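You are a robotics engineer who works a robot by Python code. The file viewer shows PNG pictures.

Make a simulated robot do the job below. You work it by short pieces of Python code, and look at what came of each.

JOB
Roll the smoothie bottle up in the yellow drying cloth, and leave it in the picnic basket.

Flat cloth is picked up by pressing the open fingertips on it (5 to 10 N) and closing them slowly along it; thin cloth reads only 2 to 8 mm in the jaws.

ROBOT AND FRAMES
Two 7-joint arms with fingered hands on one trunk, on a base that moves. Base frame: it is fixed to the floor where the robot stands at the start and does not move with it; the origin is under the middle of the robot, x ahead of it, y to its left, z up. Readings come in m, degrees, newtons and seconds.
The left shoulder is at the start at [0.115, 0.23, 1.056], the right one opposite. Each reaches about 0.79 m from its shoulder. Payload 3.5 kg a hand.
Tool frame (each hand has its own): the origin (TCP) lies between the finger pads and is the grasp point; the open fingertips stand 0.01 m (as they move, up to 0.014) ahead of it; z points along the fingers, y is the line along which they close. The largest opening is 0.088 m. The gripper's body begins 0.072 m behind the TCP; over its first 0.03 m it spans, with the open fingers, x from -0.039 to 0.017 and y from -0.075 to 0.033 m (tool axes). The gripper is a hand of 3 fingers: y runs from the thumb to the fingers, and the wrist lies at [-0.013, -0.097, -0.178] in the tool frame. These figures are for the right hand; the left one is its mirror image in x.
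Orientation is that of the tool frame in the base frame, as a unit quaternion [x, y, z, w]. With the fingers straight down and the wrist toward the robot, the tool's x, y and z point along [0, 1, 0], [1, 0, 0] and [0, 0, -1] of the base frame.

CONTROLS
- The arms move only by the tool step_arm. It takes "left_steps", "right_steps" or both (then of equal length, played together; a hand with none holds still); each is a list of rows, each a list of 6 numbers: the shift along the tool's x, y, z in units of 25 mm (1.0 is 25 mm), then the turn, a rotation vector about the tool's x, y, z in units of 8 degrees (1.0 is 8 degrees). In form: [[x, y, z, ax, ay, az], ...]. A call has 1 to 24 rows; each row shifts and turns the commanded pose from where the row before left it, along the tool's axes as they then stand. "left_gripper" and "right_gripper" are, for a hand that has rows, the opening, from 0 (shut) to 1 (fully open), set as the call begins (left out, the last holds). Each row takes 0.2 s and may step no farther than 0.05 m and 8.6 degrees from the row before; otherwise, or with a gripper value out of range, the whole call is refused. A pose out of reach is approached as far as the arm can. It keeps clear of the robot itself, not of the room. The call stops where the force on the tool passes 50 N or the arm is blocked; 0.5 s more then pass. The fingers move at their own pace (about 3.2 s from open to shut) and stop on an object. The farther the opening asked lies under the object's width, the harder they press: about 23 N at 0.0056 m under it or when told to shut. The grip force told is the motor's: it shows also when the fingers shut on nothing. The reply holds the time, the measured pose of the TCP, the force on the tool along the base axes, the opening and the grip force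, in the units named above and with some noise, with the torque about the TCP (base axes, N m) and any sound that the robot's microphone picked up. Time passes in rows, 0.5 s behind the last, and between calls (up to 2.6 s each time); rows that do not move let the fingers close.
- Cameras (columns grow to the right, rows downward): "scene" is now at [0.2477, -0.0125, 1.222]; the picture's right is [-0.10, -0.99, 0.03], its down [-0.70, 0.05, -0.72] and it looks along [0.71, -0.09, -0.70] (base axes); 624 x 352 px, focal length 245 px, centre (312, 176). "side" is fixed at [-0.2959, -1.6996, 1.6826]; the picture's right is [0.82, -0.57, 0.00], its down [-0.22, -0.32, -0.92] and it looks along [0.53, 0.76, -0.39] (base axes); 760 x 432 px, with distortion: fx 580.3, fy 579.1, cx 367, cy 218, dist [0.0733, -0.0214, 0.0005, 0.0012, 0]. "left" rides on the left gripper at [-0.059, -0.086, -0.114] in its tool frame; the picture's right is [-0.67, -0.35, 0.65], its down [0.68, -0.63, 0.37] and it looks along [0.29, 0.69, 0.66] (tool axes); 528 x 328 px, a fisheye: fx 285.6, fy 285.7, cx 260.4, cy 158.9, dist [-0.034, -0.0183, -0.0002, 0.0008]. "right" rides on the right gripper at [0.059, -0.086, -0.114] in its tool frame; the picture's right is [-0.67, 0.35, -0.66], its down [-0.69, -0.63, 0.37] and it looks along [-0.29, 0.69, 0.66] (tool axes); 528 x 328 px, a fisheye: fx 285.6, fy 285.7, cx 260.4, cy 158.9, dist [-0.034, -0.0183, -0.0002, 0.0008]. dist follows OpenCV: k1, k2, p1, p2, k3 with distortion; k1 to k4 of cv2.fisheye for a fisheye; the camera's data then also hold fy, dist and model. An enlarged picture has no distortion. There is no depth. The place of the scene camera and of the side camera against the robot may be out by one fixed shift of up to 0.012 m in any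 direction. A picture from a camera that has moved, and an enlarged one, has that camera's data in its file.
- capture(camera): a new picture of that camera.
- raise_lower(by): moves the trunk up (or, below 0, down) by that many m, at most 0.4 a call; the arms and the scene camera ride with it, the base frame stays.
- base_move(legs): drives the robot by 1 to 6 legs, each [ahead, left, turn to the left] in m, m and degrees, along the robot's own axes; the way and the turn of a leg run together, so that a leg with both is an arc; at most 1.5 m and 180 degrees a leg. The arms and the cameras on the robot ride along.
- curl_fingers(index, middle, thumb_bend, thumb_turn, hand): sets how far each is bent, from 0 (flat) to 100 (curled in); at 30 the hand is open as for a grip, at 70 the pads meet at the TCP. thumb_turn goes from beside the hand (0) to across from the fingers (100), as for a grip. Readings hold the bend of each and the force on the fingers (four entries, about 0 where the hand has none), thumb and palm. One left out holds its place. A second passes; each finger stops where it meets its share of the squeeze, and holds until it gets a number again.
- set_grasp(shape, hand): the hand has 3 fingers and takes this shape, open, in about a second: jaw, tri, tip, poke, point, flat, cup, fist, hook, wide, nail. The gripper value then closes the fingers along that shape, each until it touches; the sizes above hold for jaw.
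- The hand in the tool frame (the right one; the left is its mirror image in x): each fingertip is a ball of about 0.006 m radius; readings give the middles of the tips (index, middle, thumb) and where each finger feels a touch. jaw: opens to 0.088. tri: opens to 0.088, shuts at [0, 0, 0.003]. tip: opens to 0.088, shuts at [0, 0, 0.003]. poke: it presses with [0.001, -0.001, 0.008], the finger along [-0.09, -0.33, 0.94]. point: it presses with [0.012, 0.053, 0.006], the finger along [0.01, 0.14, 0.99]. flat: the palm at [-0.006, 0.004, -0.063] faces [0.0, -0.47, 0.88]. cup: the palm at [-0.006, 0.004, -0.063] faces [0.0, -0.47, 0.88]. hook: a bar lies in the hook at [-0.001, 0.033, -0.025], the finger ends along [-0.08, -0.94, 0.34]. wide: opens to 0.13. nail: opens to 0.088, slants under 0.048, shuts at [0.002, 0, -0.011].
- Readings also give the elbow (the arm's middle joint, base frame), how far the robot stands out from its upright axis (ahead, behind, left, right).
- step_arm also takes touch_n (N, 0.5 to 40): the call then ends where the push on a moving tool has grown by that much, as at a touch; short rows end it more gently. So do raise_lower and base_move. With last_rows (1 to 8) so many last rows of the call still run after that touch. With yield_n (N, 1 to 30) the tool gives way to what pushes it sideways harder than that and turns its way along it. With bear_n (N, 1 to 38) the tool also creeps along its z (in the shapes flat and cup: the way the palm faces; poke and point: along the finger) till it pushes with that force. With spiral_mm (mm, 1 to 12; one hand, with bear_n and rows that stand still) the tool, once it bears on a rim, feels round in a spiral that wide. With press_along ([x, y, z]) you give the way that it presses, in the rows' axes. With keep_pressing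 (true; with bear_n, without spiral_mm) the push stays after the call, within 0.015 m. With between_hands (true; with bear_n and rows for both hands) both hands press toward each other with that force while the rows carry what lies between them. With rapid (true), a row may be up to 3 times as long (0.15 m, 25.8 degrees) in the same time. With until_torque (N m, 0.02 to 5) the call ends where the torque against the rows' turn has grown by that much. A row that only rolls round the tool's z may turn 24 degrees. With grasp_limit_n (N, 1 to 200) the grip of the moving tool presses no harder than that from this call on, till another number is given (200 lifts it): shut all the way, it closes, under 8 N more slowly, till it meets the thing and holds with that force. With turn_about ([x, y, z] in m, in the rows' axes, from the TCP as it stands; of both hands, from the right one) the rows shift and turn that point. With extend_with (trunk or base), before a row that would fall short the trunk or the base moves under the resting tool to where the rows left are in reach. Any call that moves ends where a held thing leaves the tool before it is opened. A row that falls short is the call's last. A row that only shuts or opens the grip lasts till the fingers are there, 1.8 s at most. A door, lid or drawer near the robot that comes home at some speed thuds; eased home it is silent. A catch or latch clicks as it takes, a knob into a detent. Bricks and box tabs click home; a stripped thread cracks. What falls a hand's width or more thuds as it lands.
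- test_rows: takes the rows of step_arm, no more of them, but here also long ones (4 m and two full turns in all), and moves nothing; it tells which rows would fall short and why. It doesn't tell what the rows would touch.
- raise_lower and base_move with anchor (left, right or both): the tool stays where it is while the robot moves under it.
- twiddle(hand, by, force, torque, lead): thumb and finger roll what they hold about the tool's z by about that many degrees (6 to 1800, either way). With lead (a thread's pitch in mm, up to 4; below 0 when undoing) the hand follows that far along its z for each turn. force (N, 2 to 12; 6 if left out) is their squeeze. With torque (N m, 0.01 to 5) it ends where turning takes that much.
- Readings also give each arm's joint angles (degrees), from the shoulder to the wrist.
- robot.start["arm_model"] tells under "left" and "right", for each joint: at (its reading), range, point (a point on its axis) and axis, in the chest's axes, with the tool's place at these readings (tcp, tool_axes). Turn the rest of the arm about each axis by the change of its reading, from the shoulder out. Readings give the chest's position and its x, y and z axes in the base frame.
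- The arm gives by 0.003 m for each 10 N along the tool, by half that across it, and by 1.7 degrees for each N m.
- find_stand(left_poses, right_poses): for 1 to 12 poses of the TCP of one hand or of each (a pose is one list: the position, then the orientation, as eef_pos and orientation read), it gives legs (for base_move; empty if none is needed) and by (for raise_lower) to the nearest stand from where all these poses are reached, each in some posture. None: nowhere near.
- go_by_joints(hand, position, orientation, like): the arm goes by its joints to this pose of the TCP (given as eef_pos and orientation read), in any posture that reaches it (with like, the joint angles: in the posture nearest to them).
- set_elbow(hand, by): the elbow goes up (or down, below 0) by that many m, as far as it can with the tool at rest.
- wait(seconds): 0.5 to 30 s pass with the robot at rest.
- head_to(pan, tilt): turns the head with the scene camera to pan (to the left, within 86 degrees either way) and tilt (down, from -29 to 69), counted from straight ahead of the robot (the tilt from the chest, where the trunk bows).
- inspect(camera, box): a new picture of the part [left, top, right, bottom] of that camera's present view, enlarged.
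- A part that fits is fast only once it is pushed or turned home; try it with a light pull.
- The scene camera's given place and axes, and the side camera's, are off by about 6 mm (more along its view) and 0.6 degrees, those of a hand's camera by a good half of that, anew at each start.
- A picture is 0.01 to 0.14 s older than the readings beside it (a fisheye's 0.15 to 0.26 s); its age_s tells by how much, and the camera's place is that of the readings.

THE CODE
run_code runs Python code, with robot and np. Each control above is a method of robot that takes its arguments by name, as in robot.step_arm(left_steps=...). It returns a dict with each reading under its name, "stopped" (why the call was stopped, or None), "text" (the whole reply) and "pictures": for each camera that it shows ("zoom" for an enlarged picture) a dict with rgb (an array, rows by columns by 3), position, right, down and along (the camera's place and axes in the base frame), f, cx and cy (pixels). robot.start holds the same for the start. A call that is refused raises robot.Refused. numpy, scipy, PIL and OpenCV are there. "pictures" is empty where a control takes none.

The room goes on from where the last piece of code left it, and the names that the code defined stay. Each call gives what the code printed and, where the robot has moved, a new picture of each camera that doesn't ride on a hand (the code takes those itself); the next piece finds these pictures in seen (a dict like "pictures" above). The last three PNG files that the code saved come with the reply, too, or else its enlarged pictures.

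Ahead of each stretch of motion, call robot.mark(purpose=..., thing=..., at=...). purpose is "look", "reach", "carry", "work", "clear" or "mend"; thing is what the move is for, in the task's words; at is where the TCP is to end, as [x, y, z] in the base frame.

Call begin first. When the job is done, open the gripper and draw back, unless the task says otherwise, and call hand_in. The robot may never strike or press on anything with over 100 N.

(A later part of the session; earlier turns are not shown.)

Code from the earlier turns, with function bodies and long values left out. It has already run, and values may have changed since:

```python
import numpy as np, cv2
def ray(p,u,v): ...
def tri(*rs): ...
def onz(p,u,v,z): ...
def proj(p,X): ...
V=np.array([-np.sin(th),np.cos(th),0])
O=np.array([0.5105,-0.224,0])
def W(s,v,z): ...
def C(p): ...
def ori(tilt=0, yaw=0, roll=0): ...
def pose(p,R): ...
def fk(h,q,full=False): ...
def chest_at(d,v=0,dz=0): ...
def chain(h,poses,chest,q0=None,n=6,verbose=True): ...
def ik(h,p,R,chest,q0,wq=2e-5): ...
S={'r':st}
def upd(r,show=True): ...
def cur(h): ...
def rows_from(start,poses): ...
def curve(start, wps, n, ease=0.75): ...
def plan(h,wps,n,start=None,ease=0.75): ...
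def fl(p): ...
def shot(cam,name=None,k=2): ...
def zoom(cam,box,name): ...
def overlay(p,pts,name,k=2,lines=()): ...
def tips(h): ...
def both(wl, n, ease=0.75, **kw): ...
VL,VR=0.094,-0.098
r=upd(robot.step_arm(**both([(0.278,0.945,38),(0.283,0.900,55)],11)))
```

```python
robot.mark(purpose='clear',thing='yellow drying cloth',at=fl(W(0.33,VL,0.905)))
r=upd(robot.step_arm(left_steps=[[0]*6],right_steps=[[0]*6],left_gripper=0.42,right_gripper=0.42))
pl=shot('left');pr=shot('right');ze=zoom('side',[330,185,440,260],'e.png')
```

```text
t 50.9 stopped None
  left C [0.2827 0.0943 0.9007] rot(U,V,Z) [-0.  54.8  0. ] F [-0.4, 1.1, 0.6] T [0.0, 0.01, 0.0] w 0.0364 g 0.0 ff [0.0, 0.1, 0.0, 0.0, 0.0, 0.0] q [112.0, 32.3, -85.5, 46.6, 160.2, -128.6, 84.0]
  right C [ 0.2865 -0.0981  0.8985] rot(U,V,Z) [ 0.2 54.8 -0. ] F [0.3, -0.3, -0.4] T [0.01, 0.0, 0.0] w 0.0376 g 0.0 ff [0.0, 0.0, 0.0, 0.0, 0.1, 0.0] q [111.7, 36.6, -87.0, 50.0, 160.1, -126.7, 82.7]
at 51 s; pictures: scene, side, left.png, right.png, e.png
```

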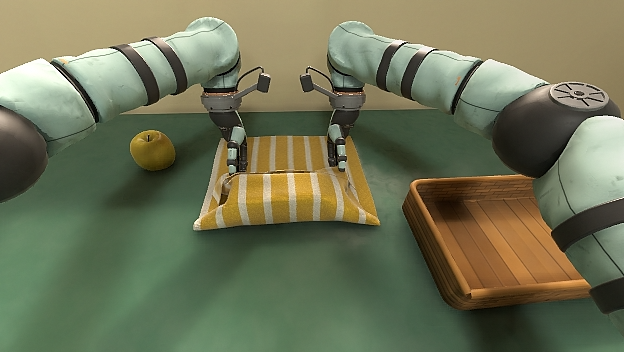

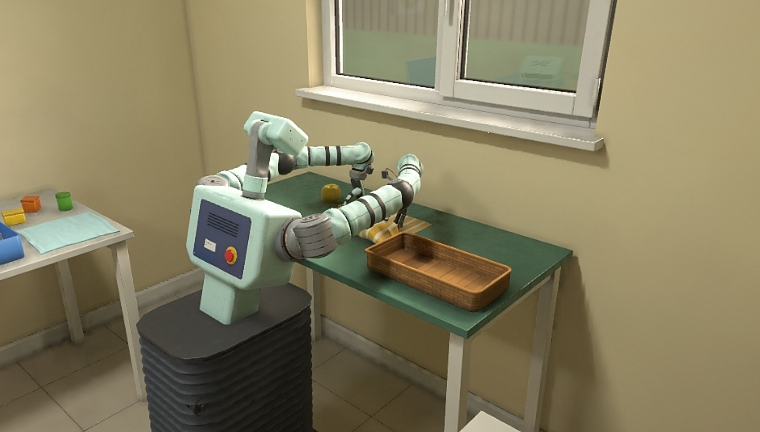

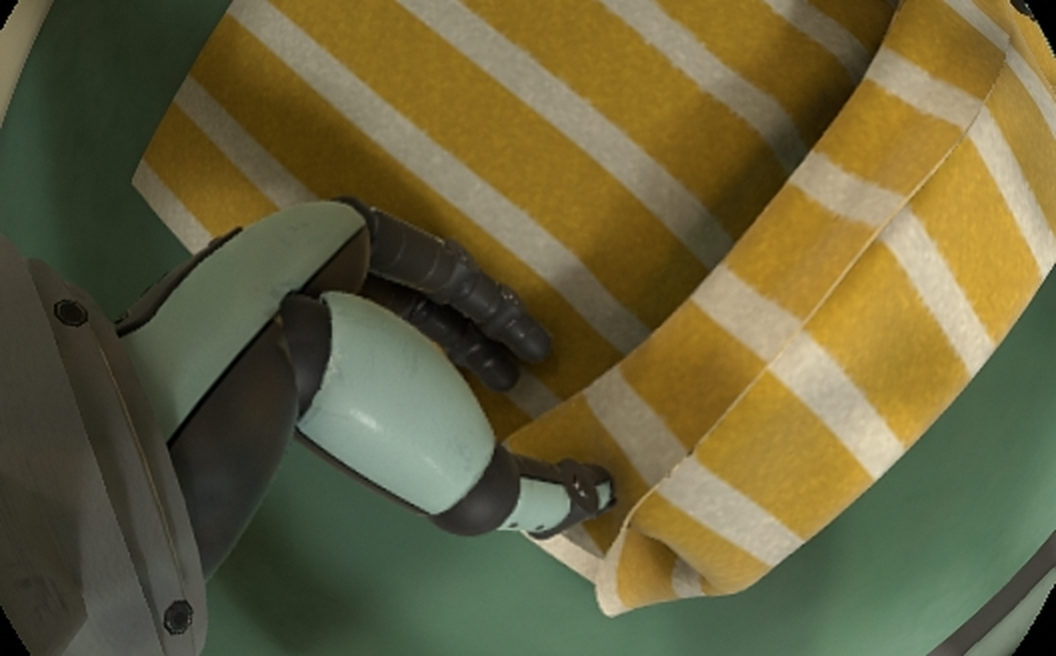

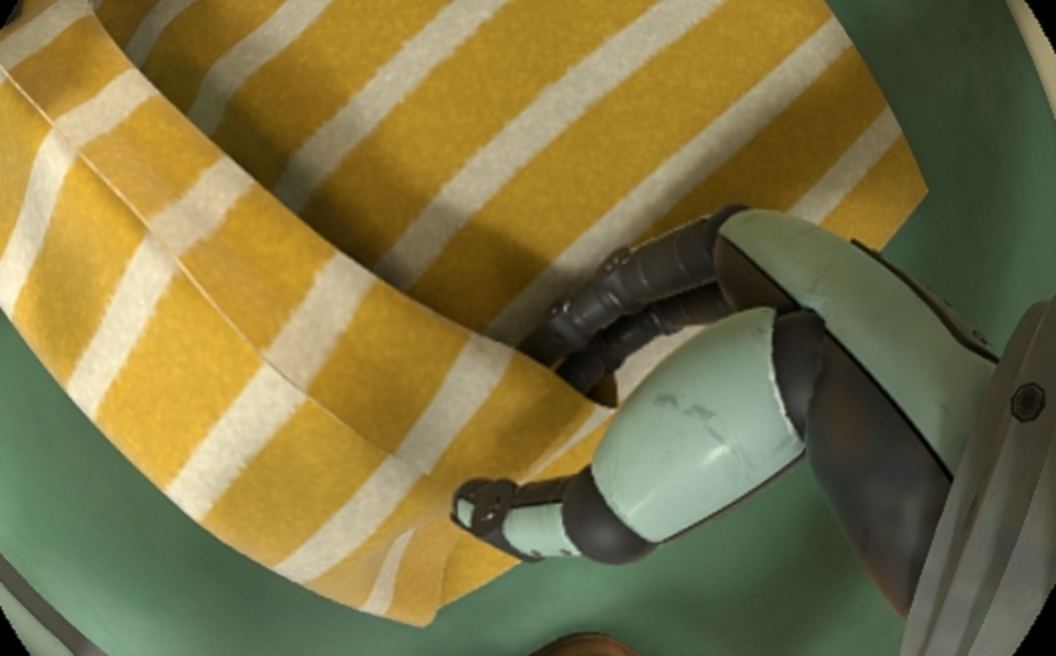

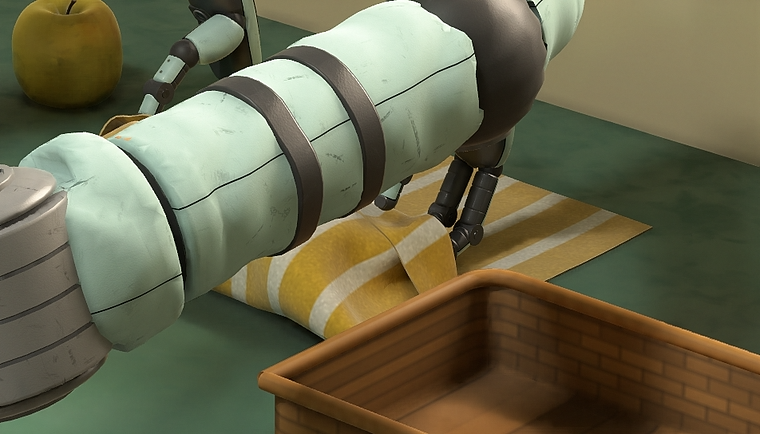

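```python
kw=both([(0.318,0.898,44),(0.322,0.945,30)],7)
print(robot.test_rows(**kw)['text'][:200])
r=upd(robot.step_arm(**kw,right_gripper=0.8))
pl=shot('left');pr=shot('right');ze=zoom('side',[330,185,440,260],'e.png')
```

```text
every row is in reach
left fingertips at the last pose, as now bent (base frame): [[0.823, -0.062, 0.93], [0.821, -0.048, 0.93], [0.781, -0.066, 0.955]]
right fingertips at the last pose, as now bent 
t 53.1 stopped None
  left C [0.3221 0.0936 0.9456] rot(U,V,Z) [ 0.  30.1 -0.1] F [-0.9, -0.6, 0.7] T [0.02, 0.0, 0.0] w 0.0364 g 0.1 ff [0.0, 0.0, 0.0, 0.0, 0.0, 0.0] q [114.8, 41.4, -77.4, 64.3, 132.7, -111.0, 83.4]
  right C [ 0.3174 -0.0976  0.9442] rot(U,V,Z) [ 0.  30.4  0.3] F [-0.4, -0.9, 0.1] T [0.02, -0.01, -0.01] w 0.0714 g 0.1 ff [0.0, 0.0, 0.0, 0.0, 0.0, 0.0] q [114.1, 46.1, -77.9, 68.5, 133.4, -110.7, 83.6]
at 53 s; pictures: scene, side, left.png, right.png, e.png
```

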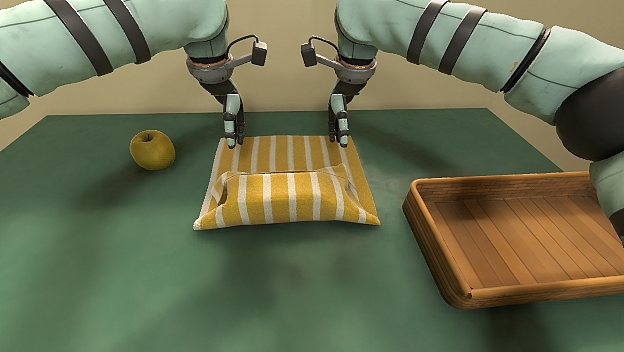

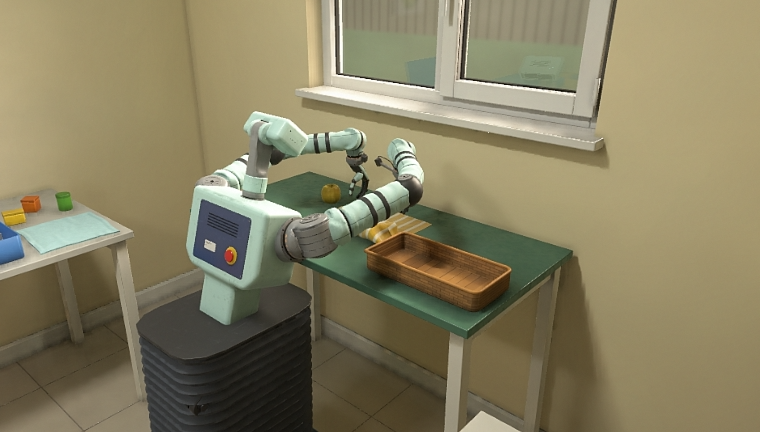

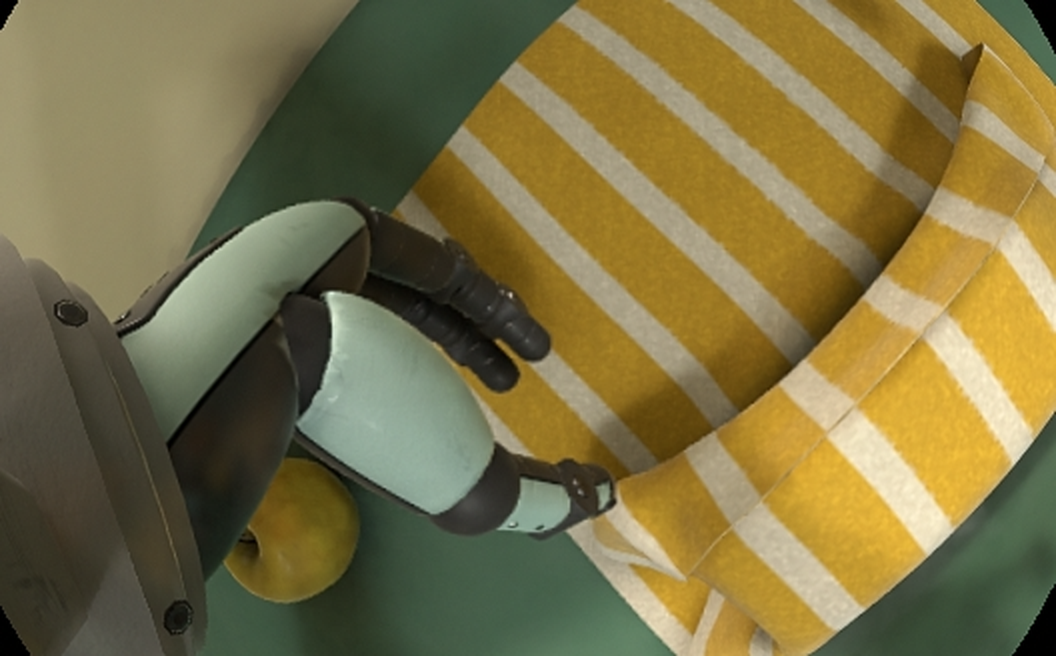

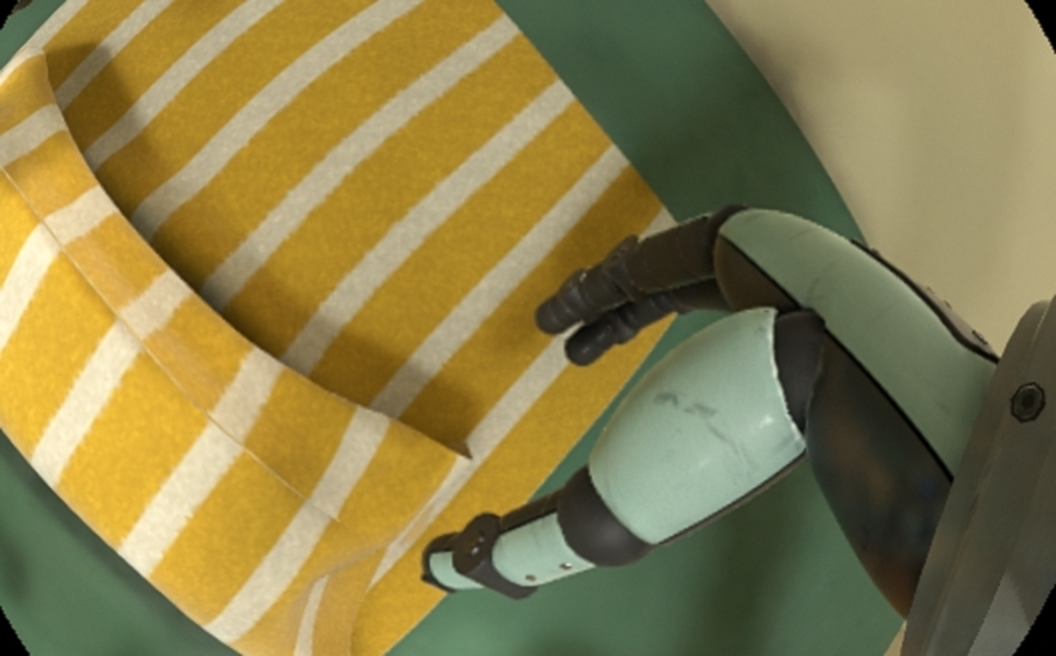

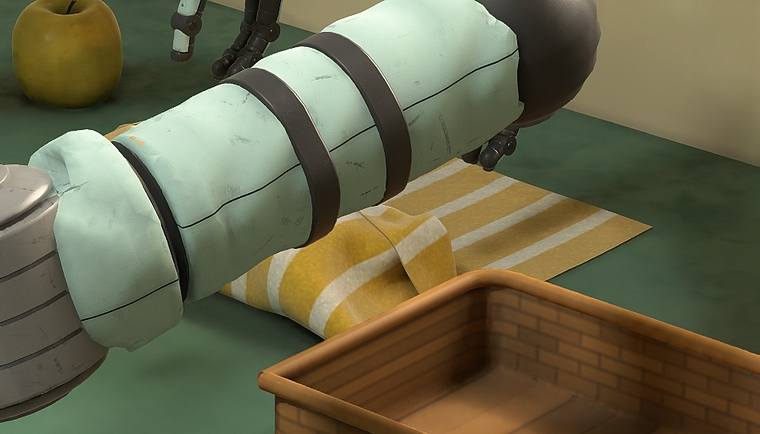

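```python
A=[(686,452),(716,430),(779,381),(805,359),(862,295),(882,272),(924,213),(937,190),(962,122),(967,100)]
B=[(56,105),(66,128),(98,185),(116,209),(170,268),(194,290),(252,347),(283,366),(358,405),(390,417)]
for a,b in zip(A,B):
    x,e=tri(ray(pl,a[0]/2,a[1]/2),ray(pr,b[0]/2,b[1]/2));print('fold',C(x),round(e[0],4))
A=[(731,525),(760,500),(826,430),(855,404),(922,335),(944,310),(997,243),(1015,218)]
B=[(43,221),(57,241),(117,317),(138,343),(210,414),(242,444),(304,498),(334,517)]
for a,b in zip(A,B):
    x,e=tri(ray(pl,a[0]/2,a[1]/2),ray(pr,b[0]/2,b[1]/2));print('edge',C(x),round(e[0],4))
ze=zoom('scene',[180,125,400,245],'e.png')
zl=zoom('left',[290,10,528,328],'l.png')
```

```text
fold [0.2878 0.0784 0.909 ] 0.0007
fold [0.2867 0.0661 0.9107] 0.0003
fold [0.2838 0.0413 0.9065] 0.0001
fold [0.2832 0.0304 0.9048] 0.0001
fold [0.284  0.0021 0.9027] 0.0
fold [ 0.2844 -0.0088  0.9012] 0.0003
fold [ 0.2857 -0.0356  0.9   ] 0.0005
fold [ 0.2875 -0.0474  0.8962] 0.0001
fold [ 0.2954 -0.0739  0.9014] 0.0001
fold [ 0.2991 -0.0855  0.8981] 0.0003
edge [0.2247 0.1196 0.7677] 0.0038
edge [0.2296 0.0938 0.7859] 0.003
edge [0.2227 0.0438 0.7455] 0.0003
edge [0.2244 0.0207 0.7566] 0.0002
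edge [ 0.2228 -0.0392  0.7486] 0.0011
edge [ 0.2176 -0.0669  0.7273] 0.0013
edge [ 0.2287 -0.1088  0.7759] 0.001
edge [ 0.232  -0.1262  0.7854] 0.0022
at 53 s; pictures: e.png, l.png
```

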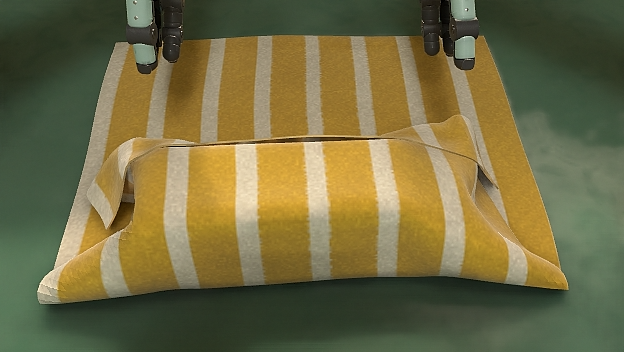

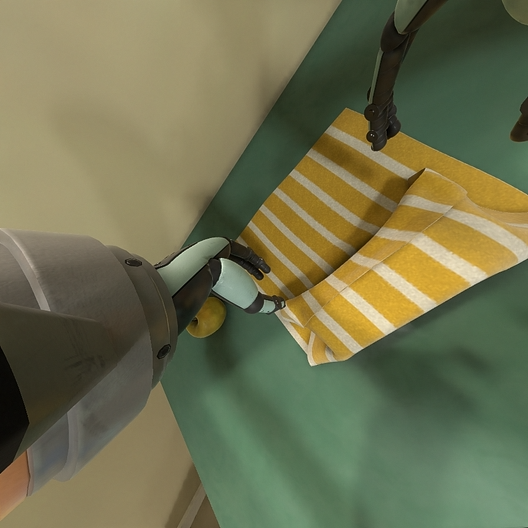

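```python
for a,b in zip(A[2:],B[:-2]):
    x,e=tri(ray(pl,a[0]/2,a[1]/2),ray(pr,b[0]/2,b[1]/2));print('edge',C(x),round(e[0],4))
ZB=0.861;VG=0.008
def axes2(t):
    t=np.radians(t);return np.array([np.cos(t),-np.sin(t)]),np.array([-np.sin(t),-np.cos(t)])  # tool y, tool z in (s,z)
def rot2(v,phi):
    a=np.radians(phi);return np.array([v[0]*np.cos(a)+v[1]*np.sin(a),-v[0]*np.sin(a)+v[1]*np.cos(a)])
def tumble(tcp,t0,c,h,PHI,back,n,lift=0.002,rr=0.006,v=VG):
    out=[];cs=[]
    for k in range(1,n+1):
        x=k/n;x=0.5*(3*x*x-2*x**3)+0.5*x;phi=PHI*x;a=np.radians(phi)
        b=min(1,x/0.85);b=0.4*(3*b*b-2*b**3)+0.6*b
        cc=np.array([c[0]+(h-rr)*(1-np.cos(a)+np.sin(a))+rr*a-back*b,c[1]+(h-rr)*(np.sin(a)+np.cos(a)-1)+lift*min(1,x*5)])
        p=cc+rot2(np.array(tcp)-c,phi);out.append((W(p[0],v,p[1]),ori(t0+phi)));cs.append(cc)
    return out,cs[-1]
c=np.array([0.228,ZB+0.0268]);tcp=np.array([0.228,0.8935])
ps,ce=tumble(tcp,-17,c,0.0268,68,0.03,12)
print([np.round(C(p)[[0,2]],4) for p,_ in ps],ce)
y2,z2=axes2(51);print('finger tip',C(ps[-1][0])[[0,2]]+0.034*y2+0.003*z2)
pre=[(W(0.225,VG,0.96),ori(-17)),(W(0.228,VG,0.8935),ori(-17))]
print(robot.test_rows(right_steps=rows_from(cur('right'),pre+ps),left_steps=rows_from(cur('left'),[(W(0.18,0.25,0.99),ori(0,-45))]*14))['text'])
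```

```text
edge [0.2659 0.0393 0.9278] 0.0004
edge [0.2668 0.0284 0.9328] 0.0003
edge [ 0.2651 -0.0003  0.9265] 0.0001
edge [ 0.2651 -0.0104  0.9274] 0.0003
edge [ 0.2652 -0.0392  0.9272] 0.0001
edge [ 0.2647 -0.0516  0.9257] 0.0001
[array([0.2288, 0.8952]), array([0.2296, 0.8974]), array([0.2303, 0.8997]), array([0.2309, 0.901 ]), array([0.2313, 0.902 ]), array([0.2318, 0.9026]), array([0.2325, 0.9026]), array([0.2335, 0.9022]), array([0.2351, 0.9014]), array([0.2375, 0.9003]), array([0.2405, 0.8992]), array([0.2427, 0.8982])] [0.2374 0.8961]
finger tip [0.2618 0.8699]
every row is in reach
left fingertips at the last pose, as now bent (base frame): [[0.648, 0.043, 0.986], [0.656, 0.054, 0.986], [0.608, 0.073, 0.986]]
right fingertips at the last pose, as now bent (base frame): [[0.769, -0.152, 0.864], [0.773, -0.165, 0.865], [0.72, -0.168, 0.929]]
at 53 s; pictures: scene, side
```

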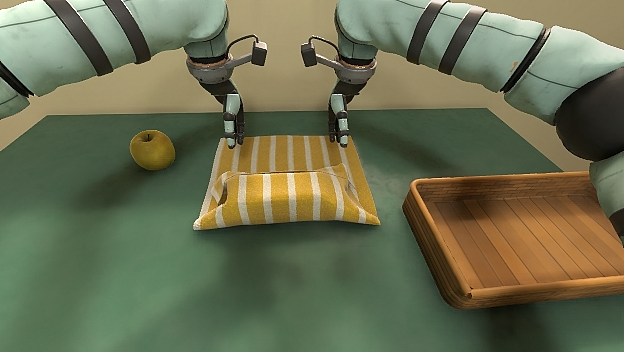

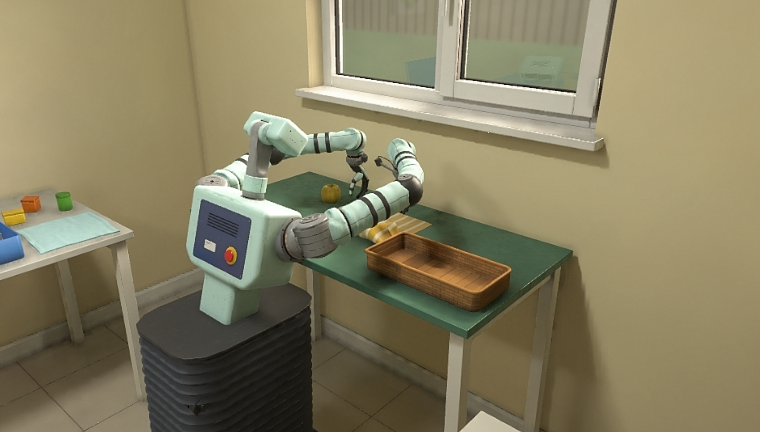

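```python
print('rear bulge',C(onz(seen['scene'],290,222,0.872)))
robot.mark(purpose='reach',thing='smoothie bottle under the cloth flap',at=fl(W(0.225,VG,0.8935)))
Rr=plan('right',[(W(0.255,-0.005,0.968),ori(-8)),(W(0.231,VG,0.95),ori(-17)),(W(0.231,VG,0.915),ori(-17)),(W(0.225,VG,0.8935),ori(-17))],17,ease=0.7)
Lr=plan('left',[(W(0.26,0.19,0.985),ori(12,-15)),(W(0.18,0.25,0.99),ori(0,-45))],17,ease=0.7)
r=upd(robot.step_arm(left_steps=Lr,right_steps=Rr,right_gripper=1.0,left_gripper=1.0))
pl=shot('left');pr=shot('right');ze=zoom('scene',[180,125,400,245],'e.png')
```

```text
rear bulge [0.2004 0.0002 0.872 ]
t 57.6 stopped None
  left C [0.1784 0.2507 0.9897] rot(U,V,Z) [  0.1  -0.2 -44.8] F [0.3, -0.9, 0.3] T [0.02, 0.03, -0.02] w 0.0821 g 0.1 ff [0.0, 0.0, 0.1, 0.0, 0.0, 0.1] q [86.7, 99.2, -47.9, 122.7, 129.0, -72.5, 24.7]
  right C [0.228  0.0081 0.8944] rot(U,V,Z) [ -0.5 -17.1  -0.2] F [2.0, 0.5, 2.1] T [0.02, -0.06, 0.01] w 0.0811 g 0.0 ff [0.0, 0.0, 0.0, 0.1, 0.0, 0.1] q [119.0, 41.2, -91.9, 121.9, 81.1, -108.5, 148.2]
at 59 s; pictures: scene, side, left.png, right.png, e.png
```

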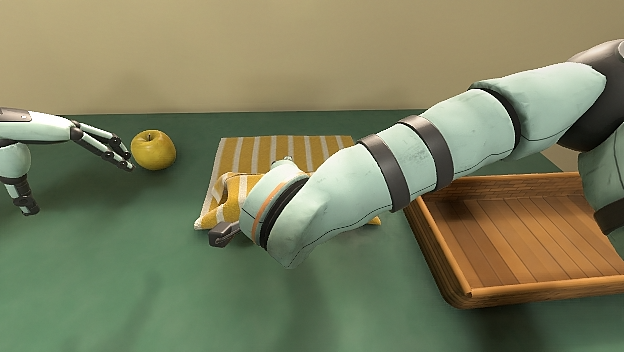

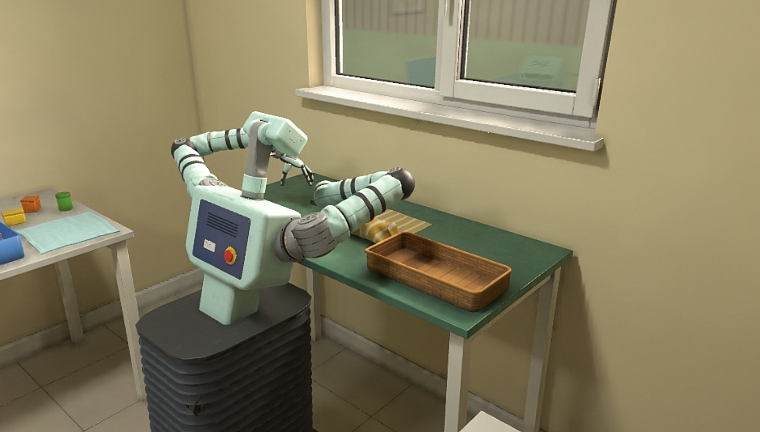

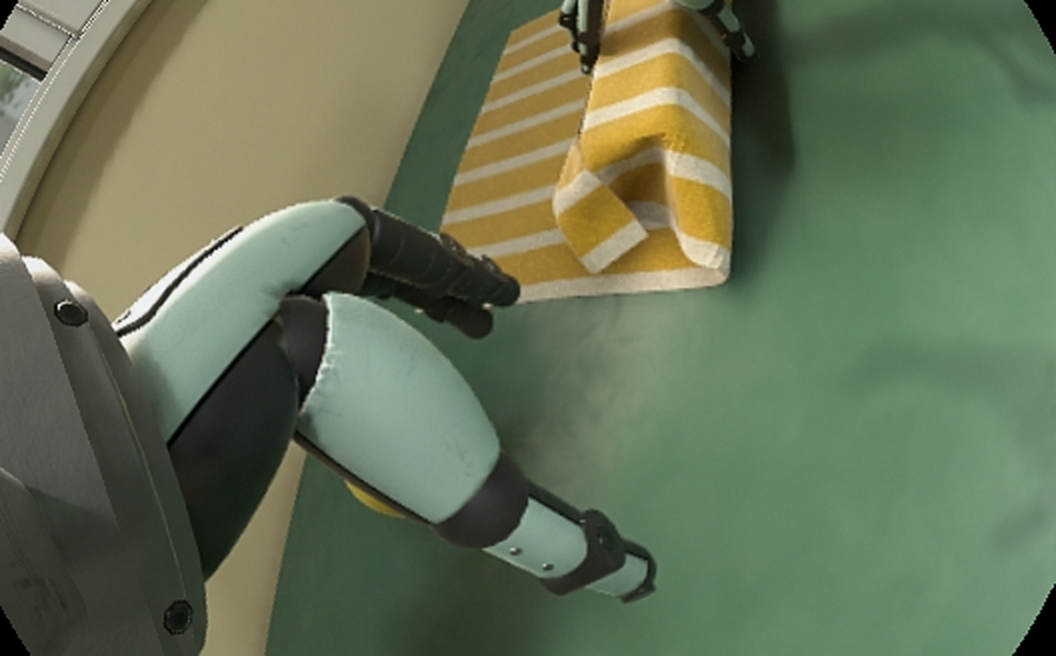

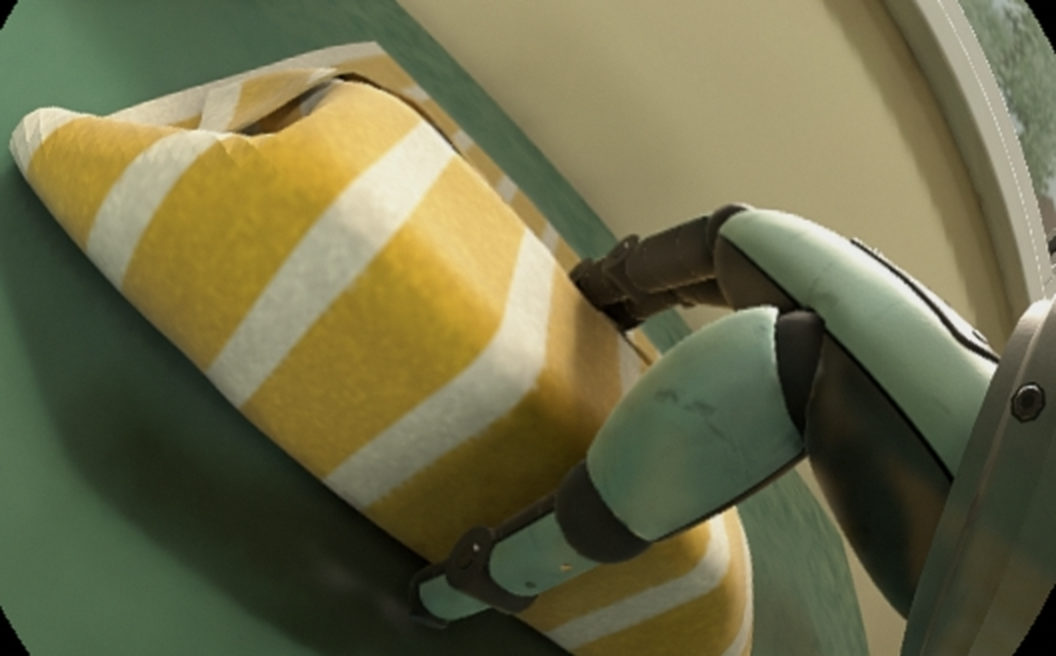

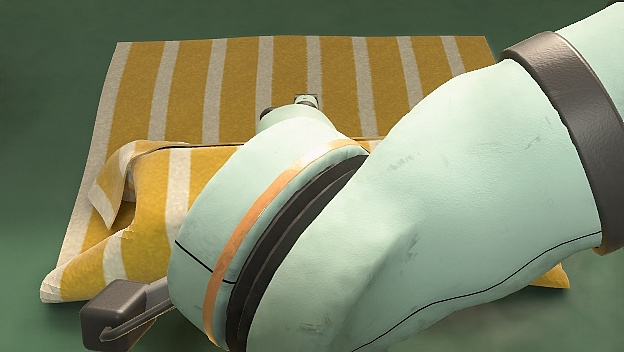

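```python
zl=robot.inspect(camera='left',box=[265,0,395,75])['pictures']['zoom']
def sq(sc_,zc_,h,v,phi=0): return [W(sc_+q[0],v,zc_+q[1]) for q in [rot2(x,phi) for x in [(-h,-h),(h,-h),(h,h),(-h,h),(-h,-h)]]]
overlay(zl,list(tips('right')),'l.png',lines=[sq(0.228,0.888,0.027,VG),sq(0.228,0.888,0.027,0.085)])
print([C(t) for t in tips('right')])
overlay(pr,list(tips('right')),'r.png',lines=[sq(0.228,0.888,0.027,VG),sq(0.228,0.888,0.027,0.085)])
```

```text
[array([0.2764, 0.0127, 0.9076]), array([ 0.2769, -0.0007,  0.9065]), array([0.1792, 0.0079, 0.8785])]
at 61 s; pictures: l.png, r.png
```

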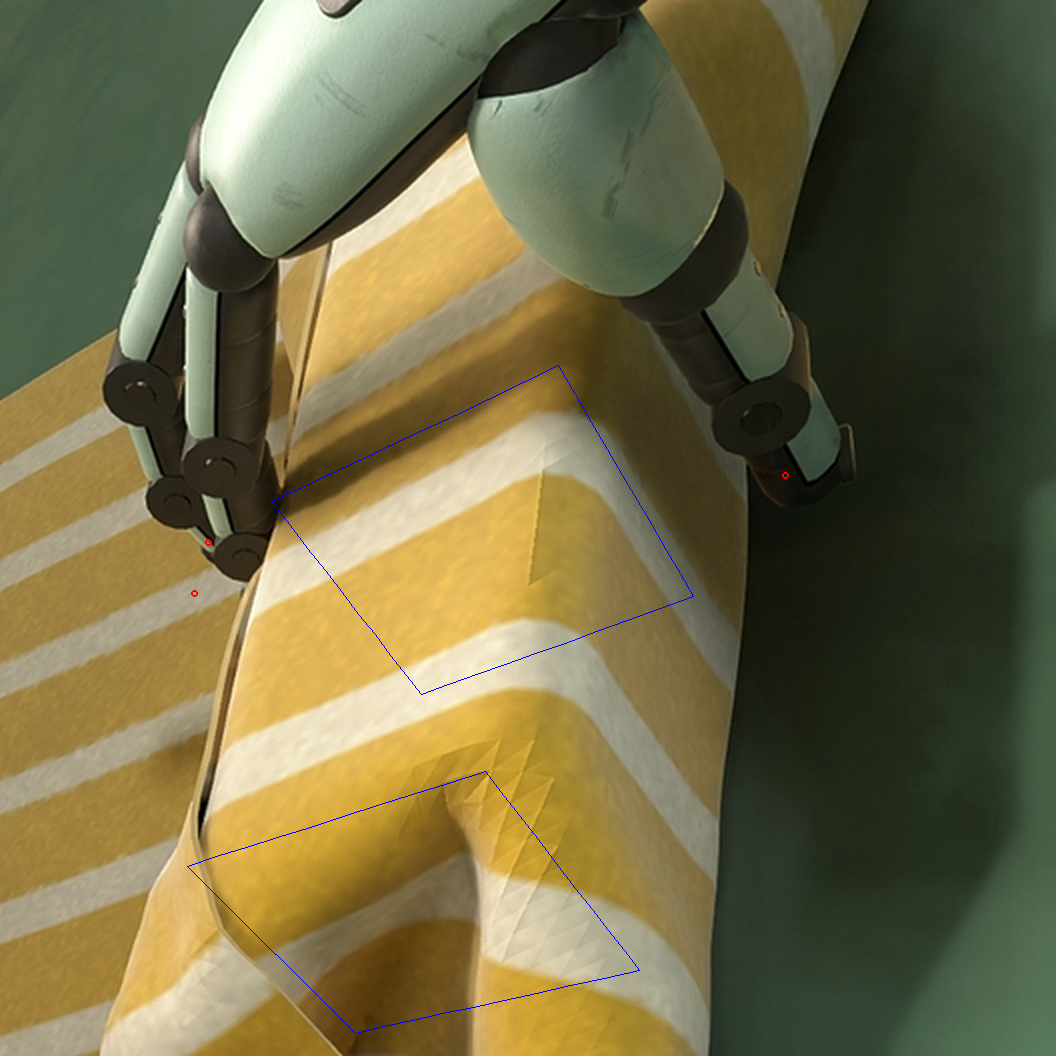

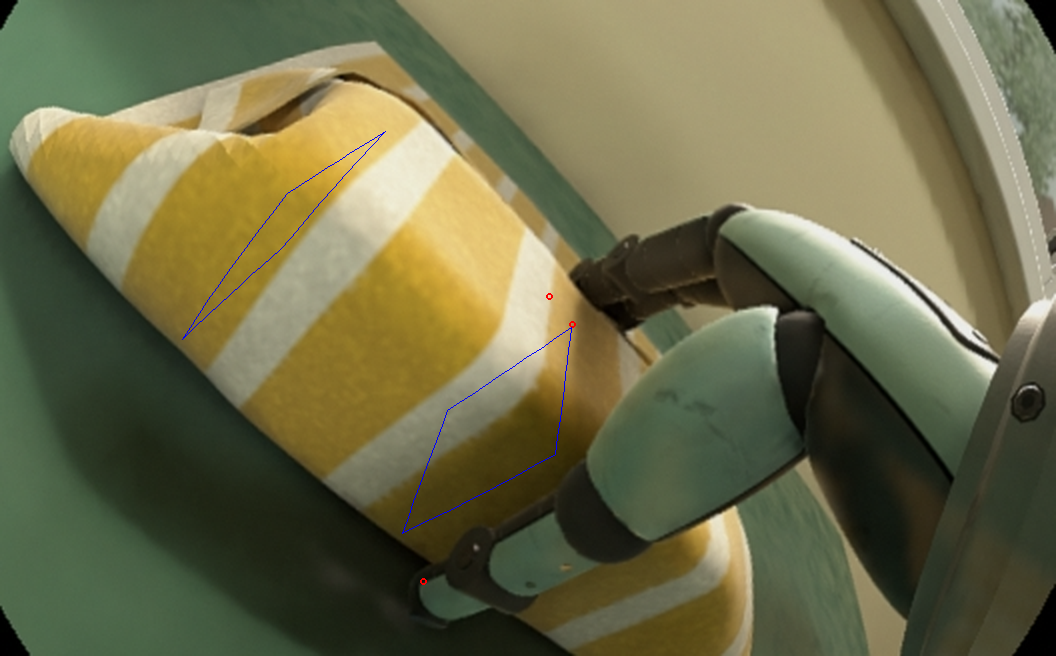

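```python
def onv(p,u,v,vv):
    o,d=ray(p,u,v);t=(vv-(o-O)@V)/(d@V);return C(o+t*d)
for off in (0,25):
    print('stripe4',[np.round(onv(zl,(a-off)/2,b/2,0.040)[[0,2]],3).tolist() for a,b in [(208,828),(260,780),(400,720),(530,688),(590,720),(660,825),(715,905)]])
    print('stripe5',[np.round(onv(zl,(a-off)/2,b/2,0.001)[[0,2]],3).tolist() for a,b in [(255,618),(300,580),(420,515),(550,473),(600,500),(680,620),(735,695)]])
print('thumb',onv(zl,810/2,470/2,0.008),'index dip',onv(zl,240/2,555/2,0.02))
```

```text
stripe4 [[0.288, 0.877], [0.271, 0.884], [0.239, 0.887], [0.216, 0.884], [0.21, 0.873], [0.211, 0.842], [0.211, 0.816]]
stripe5 [[0.278, 0.888], [0.265, 0.892], [0.238, 0.894], [0.215, 0.892], [0.21, 0.882], [0.209, 0.85], [0.207, 0.828]]
stripe4 [[0.293, 0.879], [0.275, 0.887], [0.243, 0.889], [0.22, 0.886], [0.214, 0.875], [0.215, 0.844], [0.215, 0.818]]
stripe5 [[0.283, 0.89], [0.27, 0.894], [0.242, 0.897], [0.218, 0.894], [0.213, 0.884], [0.212, 0.852], [0.211, 0.83]]
thumb [0.1756 0.008  0.8778] index dip [0.258  0.02   0.9167]
at 61 s; pictures: none, as the robot has not moved
```

```python
for off in (0,25):
    print('stripe3',[np.round(onv(zl,(a-off)/2,b/2,0.078)[[0,2]],3).tolist() for a,b in [(208,828),(260,780),(400,720),(530,688),(590,720),(660,825),(715,905)]])
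    print('stripe4',[np.round(onv(zl,(a-off)/2,b/2,0.040)[[0,2]],3).tolist() for a,b in [(255,618),(300,580),(420,515),(550,473),(600,500),(680,620),(735,695)]])
```

```text
stripe3 [[0.253, 0.915], [0.238, 0.921], [0.212, 0.923], [0.192, 0.921], [0.188, 0.911], [0.188, 0.886], [0.188, 0.864]]
stripe4 [[0.249, 0.919], [0.237, 0.923], [0.214, 0.925], [0.194, 0.922], [0.19, 0.915], [0.189, 0.887], [0.188, 0.868]]
stripe3 [[0.256, 0.916], [0.242, 0.923], [0.215, 0.925], [0.195, 0.922], [0.191, 0.913], [0.191, 0.887], [0.192, 0.866]]
stripe4 [[0.252, 0.921], [0.241, 0.925], [0.218, 0.927], [0.197, 0.924], [0.193, 0.916], [0.192, 0.889], [0.191, 0.87]]
at 61 s; pictures: none, as the robot has not moved
```

```python
r=upd(robot.step_arm(right_steps=plan('right',[(W(0.229,VG,0.892),ori(-17))],8),right_gripper=0.42))
print(r.get('right_touch'),[C(t) for t in tips('right')])
zl=zoom('left',[265,0,395,75],'l.png');pr=shot('right')
```

```text
t 65.4 stopped None
  left C [0.178  0.2507 0.9897] rot(U,V,Z) [  0.1  -0.2 -44.8] F [0.2, 0.0, 0.5] T [0.03, 0.0, -0.02] w 0.0821 g 0.1 ff [0.0, 0.0, 0.0, 0.1, 0.0, 0.0] q [86.7, 99.1, -47.9, 122.6, 129.0, -72.5, 24.7]
  right C [0.227  0.0081 0.8929] rot(U,V,Z) [  0.1 -16.5  -0.1] F [-2.8, -0.9, 2.2] T [-0.08, 0.18, 0.04] w 0.057 g 22.7 ff [0.1, 0.1, 0.2, 0.1, 0.3, 0.0] q [118.5, 41.5, -91.6, 121.6, 80.7, -107.6, 147.4]
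None [array([0.2554, 0.0137, 0.8984]), array([ 0.2563, -0.0007,  0.898 ]), array([0.1881, 0.0076, 0.8796])]
at 66 s; pictures: scene, side, l.png, right.png
```

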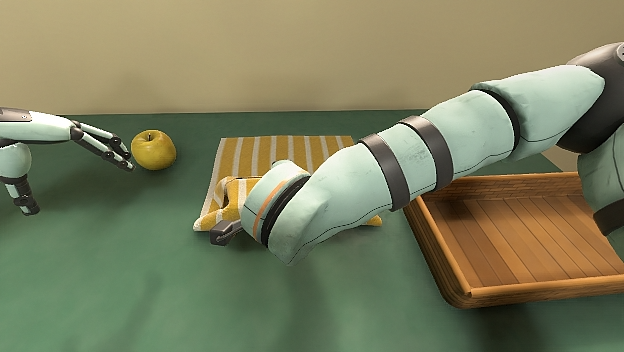

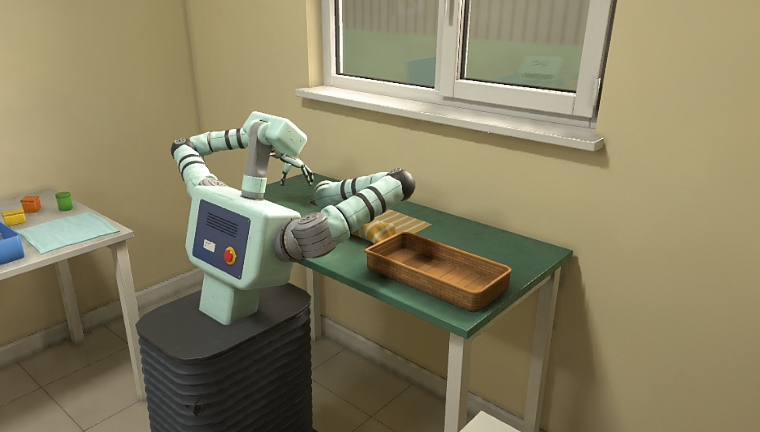

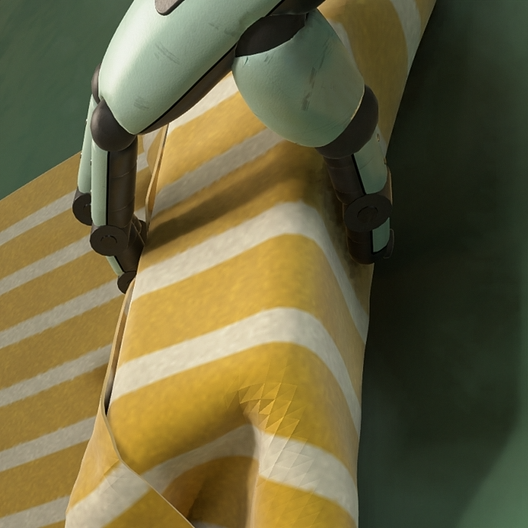

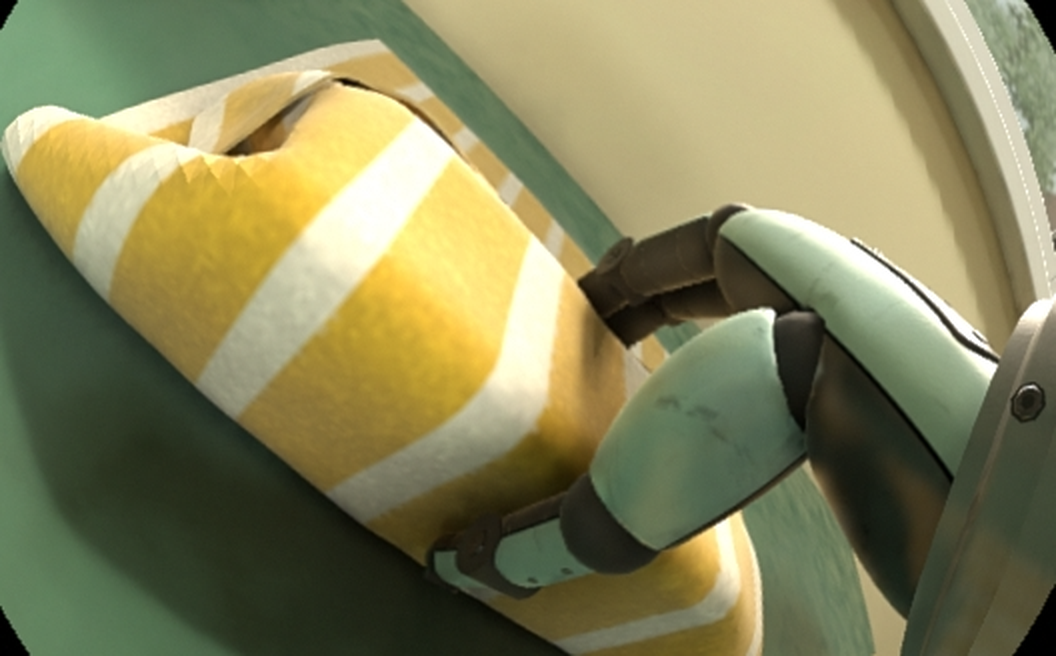

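```python
def tilt_of(h='right'):
    rv=(cur(h)[1]*ori().inv()).as_rotvec(degrees=True);return float(rv@V)
tcp=C(cur('right')[0])[[0,2]];c=np.array([0.2215,ZB+0.0268])
ps,ce=tumble(tcp,tilt_of(),c,0.0268,67,0.025,13,lift=0.003)
robot.mark(purpose='work',thing='smoothie bottle, rolled in the yellow drying cloth',at=fl(ps[-1][0]))
rows=rows_from(cur('right'),ps);print(np.abs(np.array(rows)).max(0))
r=upd(robot.step_arm(right_steps=rows))
print(ce,[C(t) for t in tips('right')])
zl=robot.inspect(camera='left',box=[265,0,395,95])['pictures']['zoom']
overlay(zl,list(tips('right')),'l.png',lines=[sq(ce[0],ce[1],0.027,0.085,67)]);pr=shot('right');ze=zoom('scene',[180,125,400,245],'e.png')
```

```text
[0.0046 0.0989 0.0747 0.8043 0.0106 0.0179]
t 69.4 stopped None
  left C [0.1782 0.2507 0.9894] rot(U,V,Z) [  0.1  -0.2 -44.8] F [0.3, 0.1, 1.1] T [-0.01, 0.03, -0.02] w 0.0821 g 0.1 ff [0.0, 0.1, 0.1, 0.0, 0.0, 0.1] q [86.7, 99.2, -47.9, 122.7, 128.9, -72.4, 24.8]
  right C [0.2455 0.0103 0.8975] rot(U,V,Z) [ 0.4 49.8  0.2] F [3.3, 0.6, 9.2] T [-0.01, -0.01, -0.01] w 0.0551 g 23.1 ff [0.1, 0.0, 0.1, 0.0, 1.2, 0.0] q [113.9, 29.6, -83.1, 59.9, 152.1, -116.8, 93.6]
[0.2353 0.8973] [array([0.2624, 0.0154, 0.8745]), array([0.2632, 0.0016, 0.8739]), array([0.2188, 0.0088, 0.9261])]
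at 71 s; pictures: scene, side, l.png, right.png, e.png
```

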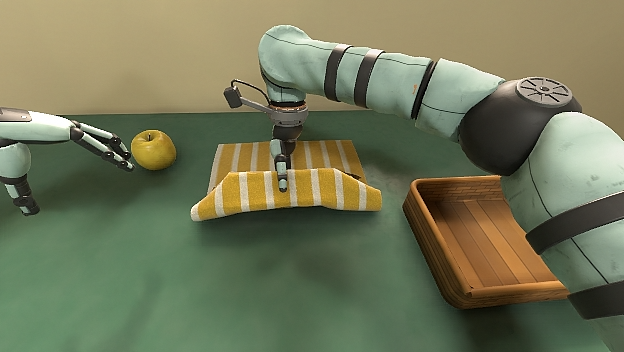

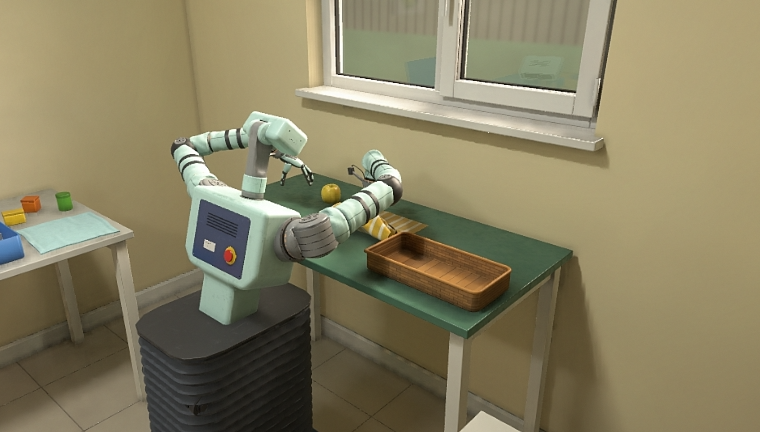

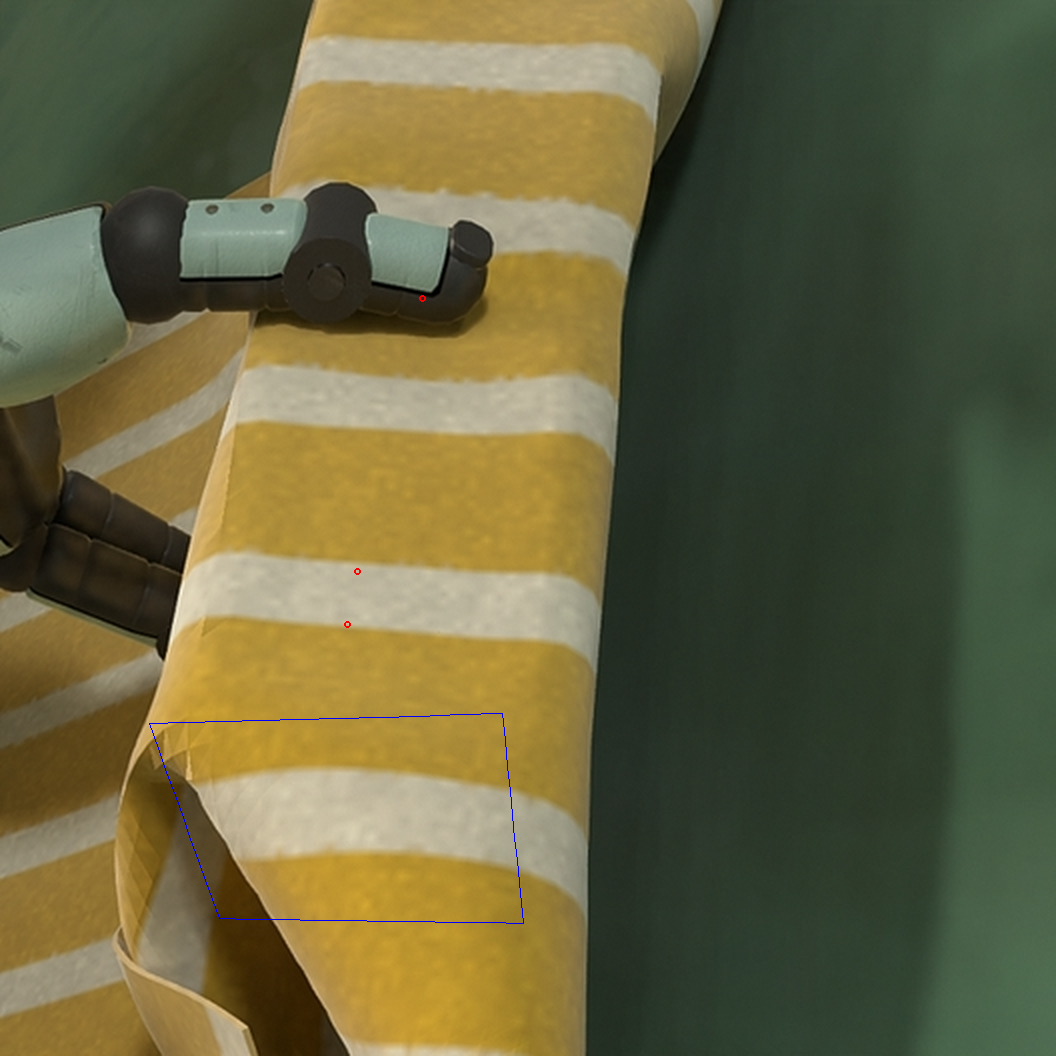

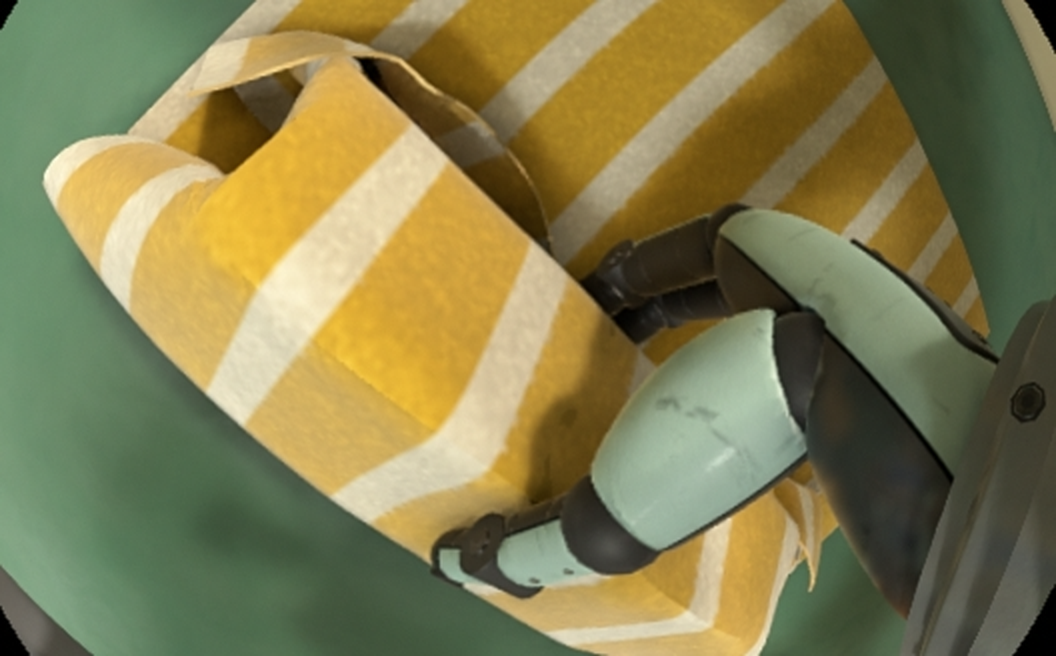

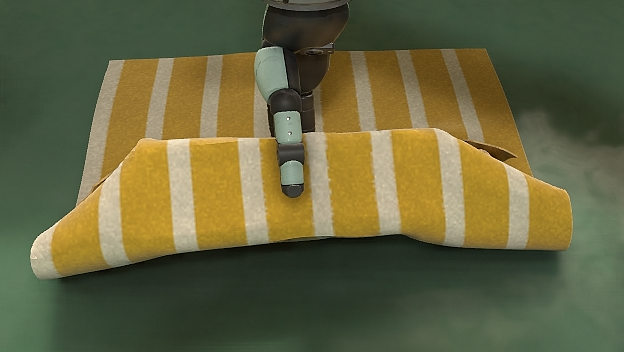

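```python
def by_finger(seq,y0,v=VG,rate=0.0033,ymax=0.0493):
    out=[]
    for k,(s_,z_,t) in enumerate(seq):
        y2,z2=axes2(t);p=np.array([s_,z_])-min(ymax,y0+rate*(k+1))*y2-0.003*z2
        out.append((W(p[0],v,p[1]),ori(t)))
    return out
y0=np.mean([S['r']['right_fingertips'][i][1] for i in (0,1)]);print(y0)
ps=by_finger([(0.263,0.8755,50),(0.266,0.8755,50),(0.274,0.875,49),(0.286,0.875,47),(0.297,0.876,44),(0.303,0.880,41)],y0,v=0.0095)
r=upd(robot.step_arm(right_steps=rows_from(cur('right'),ps),right_gripper=1.0))
print([l for l in r['text'].split('\n') if 'sound' in l or 'heard' in l],[C(t) for t in tips('right')])
zl=robot.inspect(camera='left',box=[255,0,395,160])['pictures']['zoom']
overlay(zl,list(tips('right')),'l.png',lines=[sq(0.246,0.89,0.027,0.085)]);pr=shot('right');ze=zoom('scene',[180,125,400,245],'e.png')
```

```text
0.02895
t 76.1 stopped None
  left C [0.1782 0.2507 0.9898] rot(U,V,Z) [  0.1  -0.2 -44.8] F [-0.1, 0.2, 0.6] T [0.02, -0.02, 0.0] w 0.0821 g 0.1 ff [0.0, 0.0, 0.1, 0.0, 0.0, 0.1] q [86.8, 99.2, -47.9, 122.7, 129.0, -72.5, 24.8]
  right C [0.2671 0.0071 0.9098] rot(U,V,Z) [-0.5 41.   0.1] F [0.5, -0.2, -0.4] T [-0.01, 0.01, 0.0] w 0.0794 g 0.1 ff [0.1, 0.1, 0.0, 0.0, 0.0, 0.1] q [115.7, 31.4, -82.3, 62.9, 143.2, -112.5, 92.7]
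[] [array([0.3027, 0.0122, 0.8766]), array([ 0.3029, -0.0016,  0.875 ]), array([0.2291, 0.0075, 0.9422])]
at 78 s; pictures: scene, side, l.png, right.png, e.png
```

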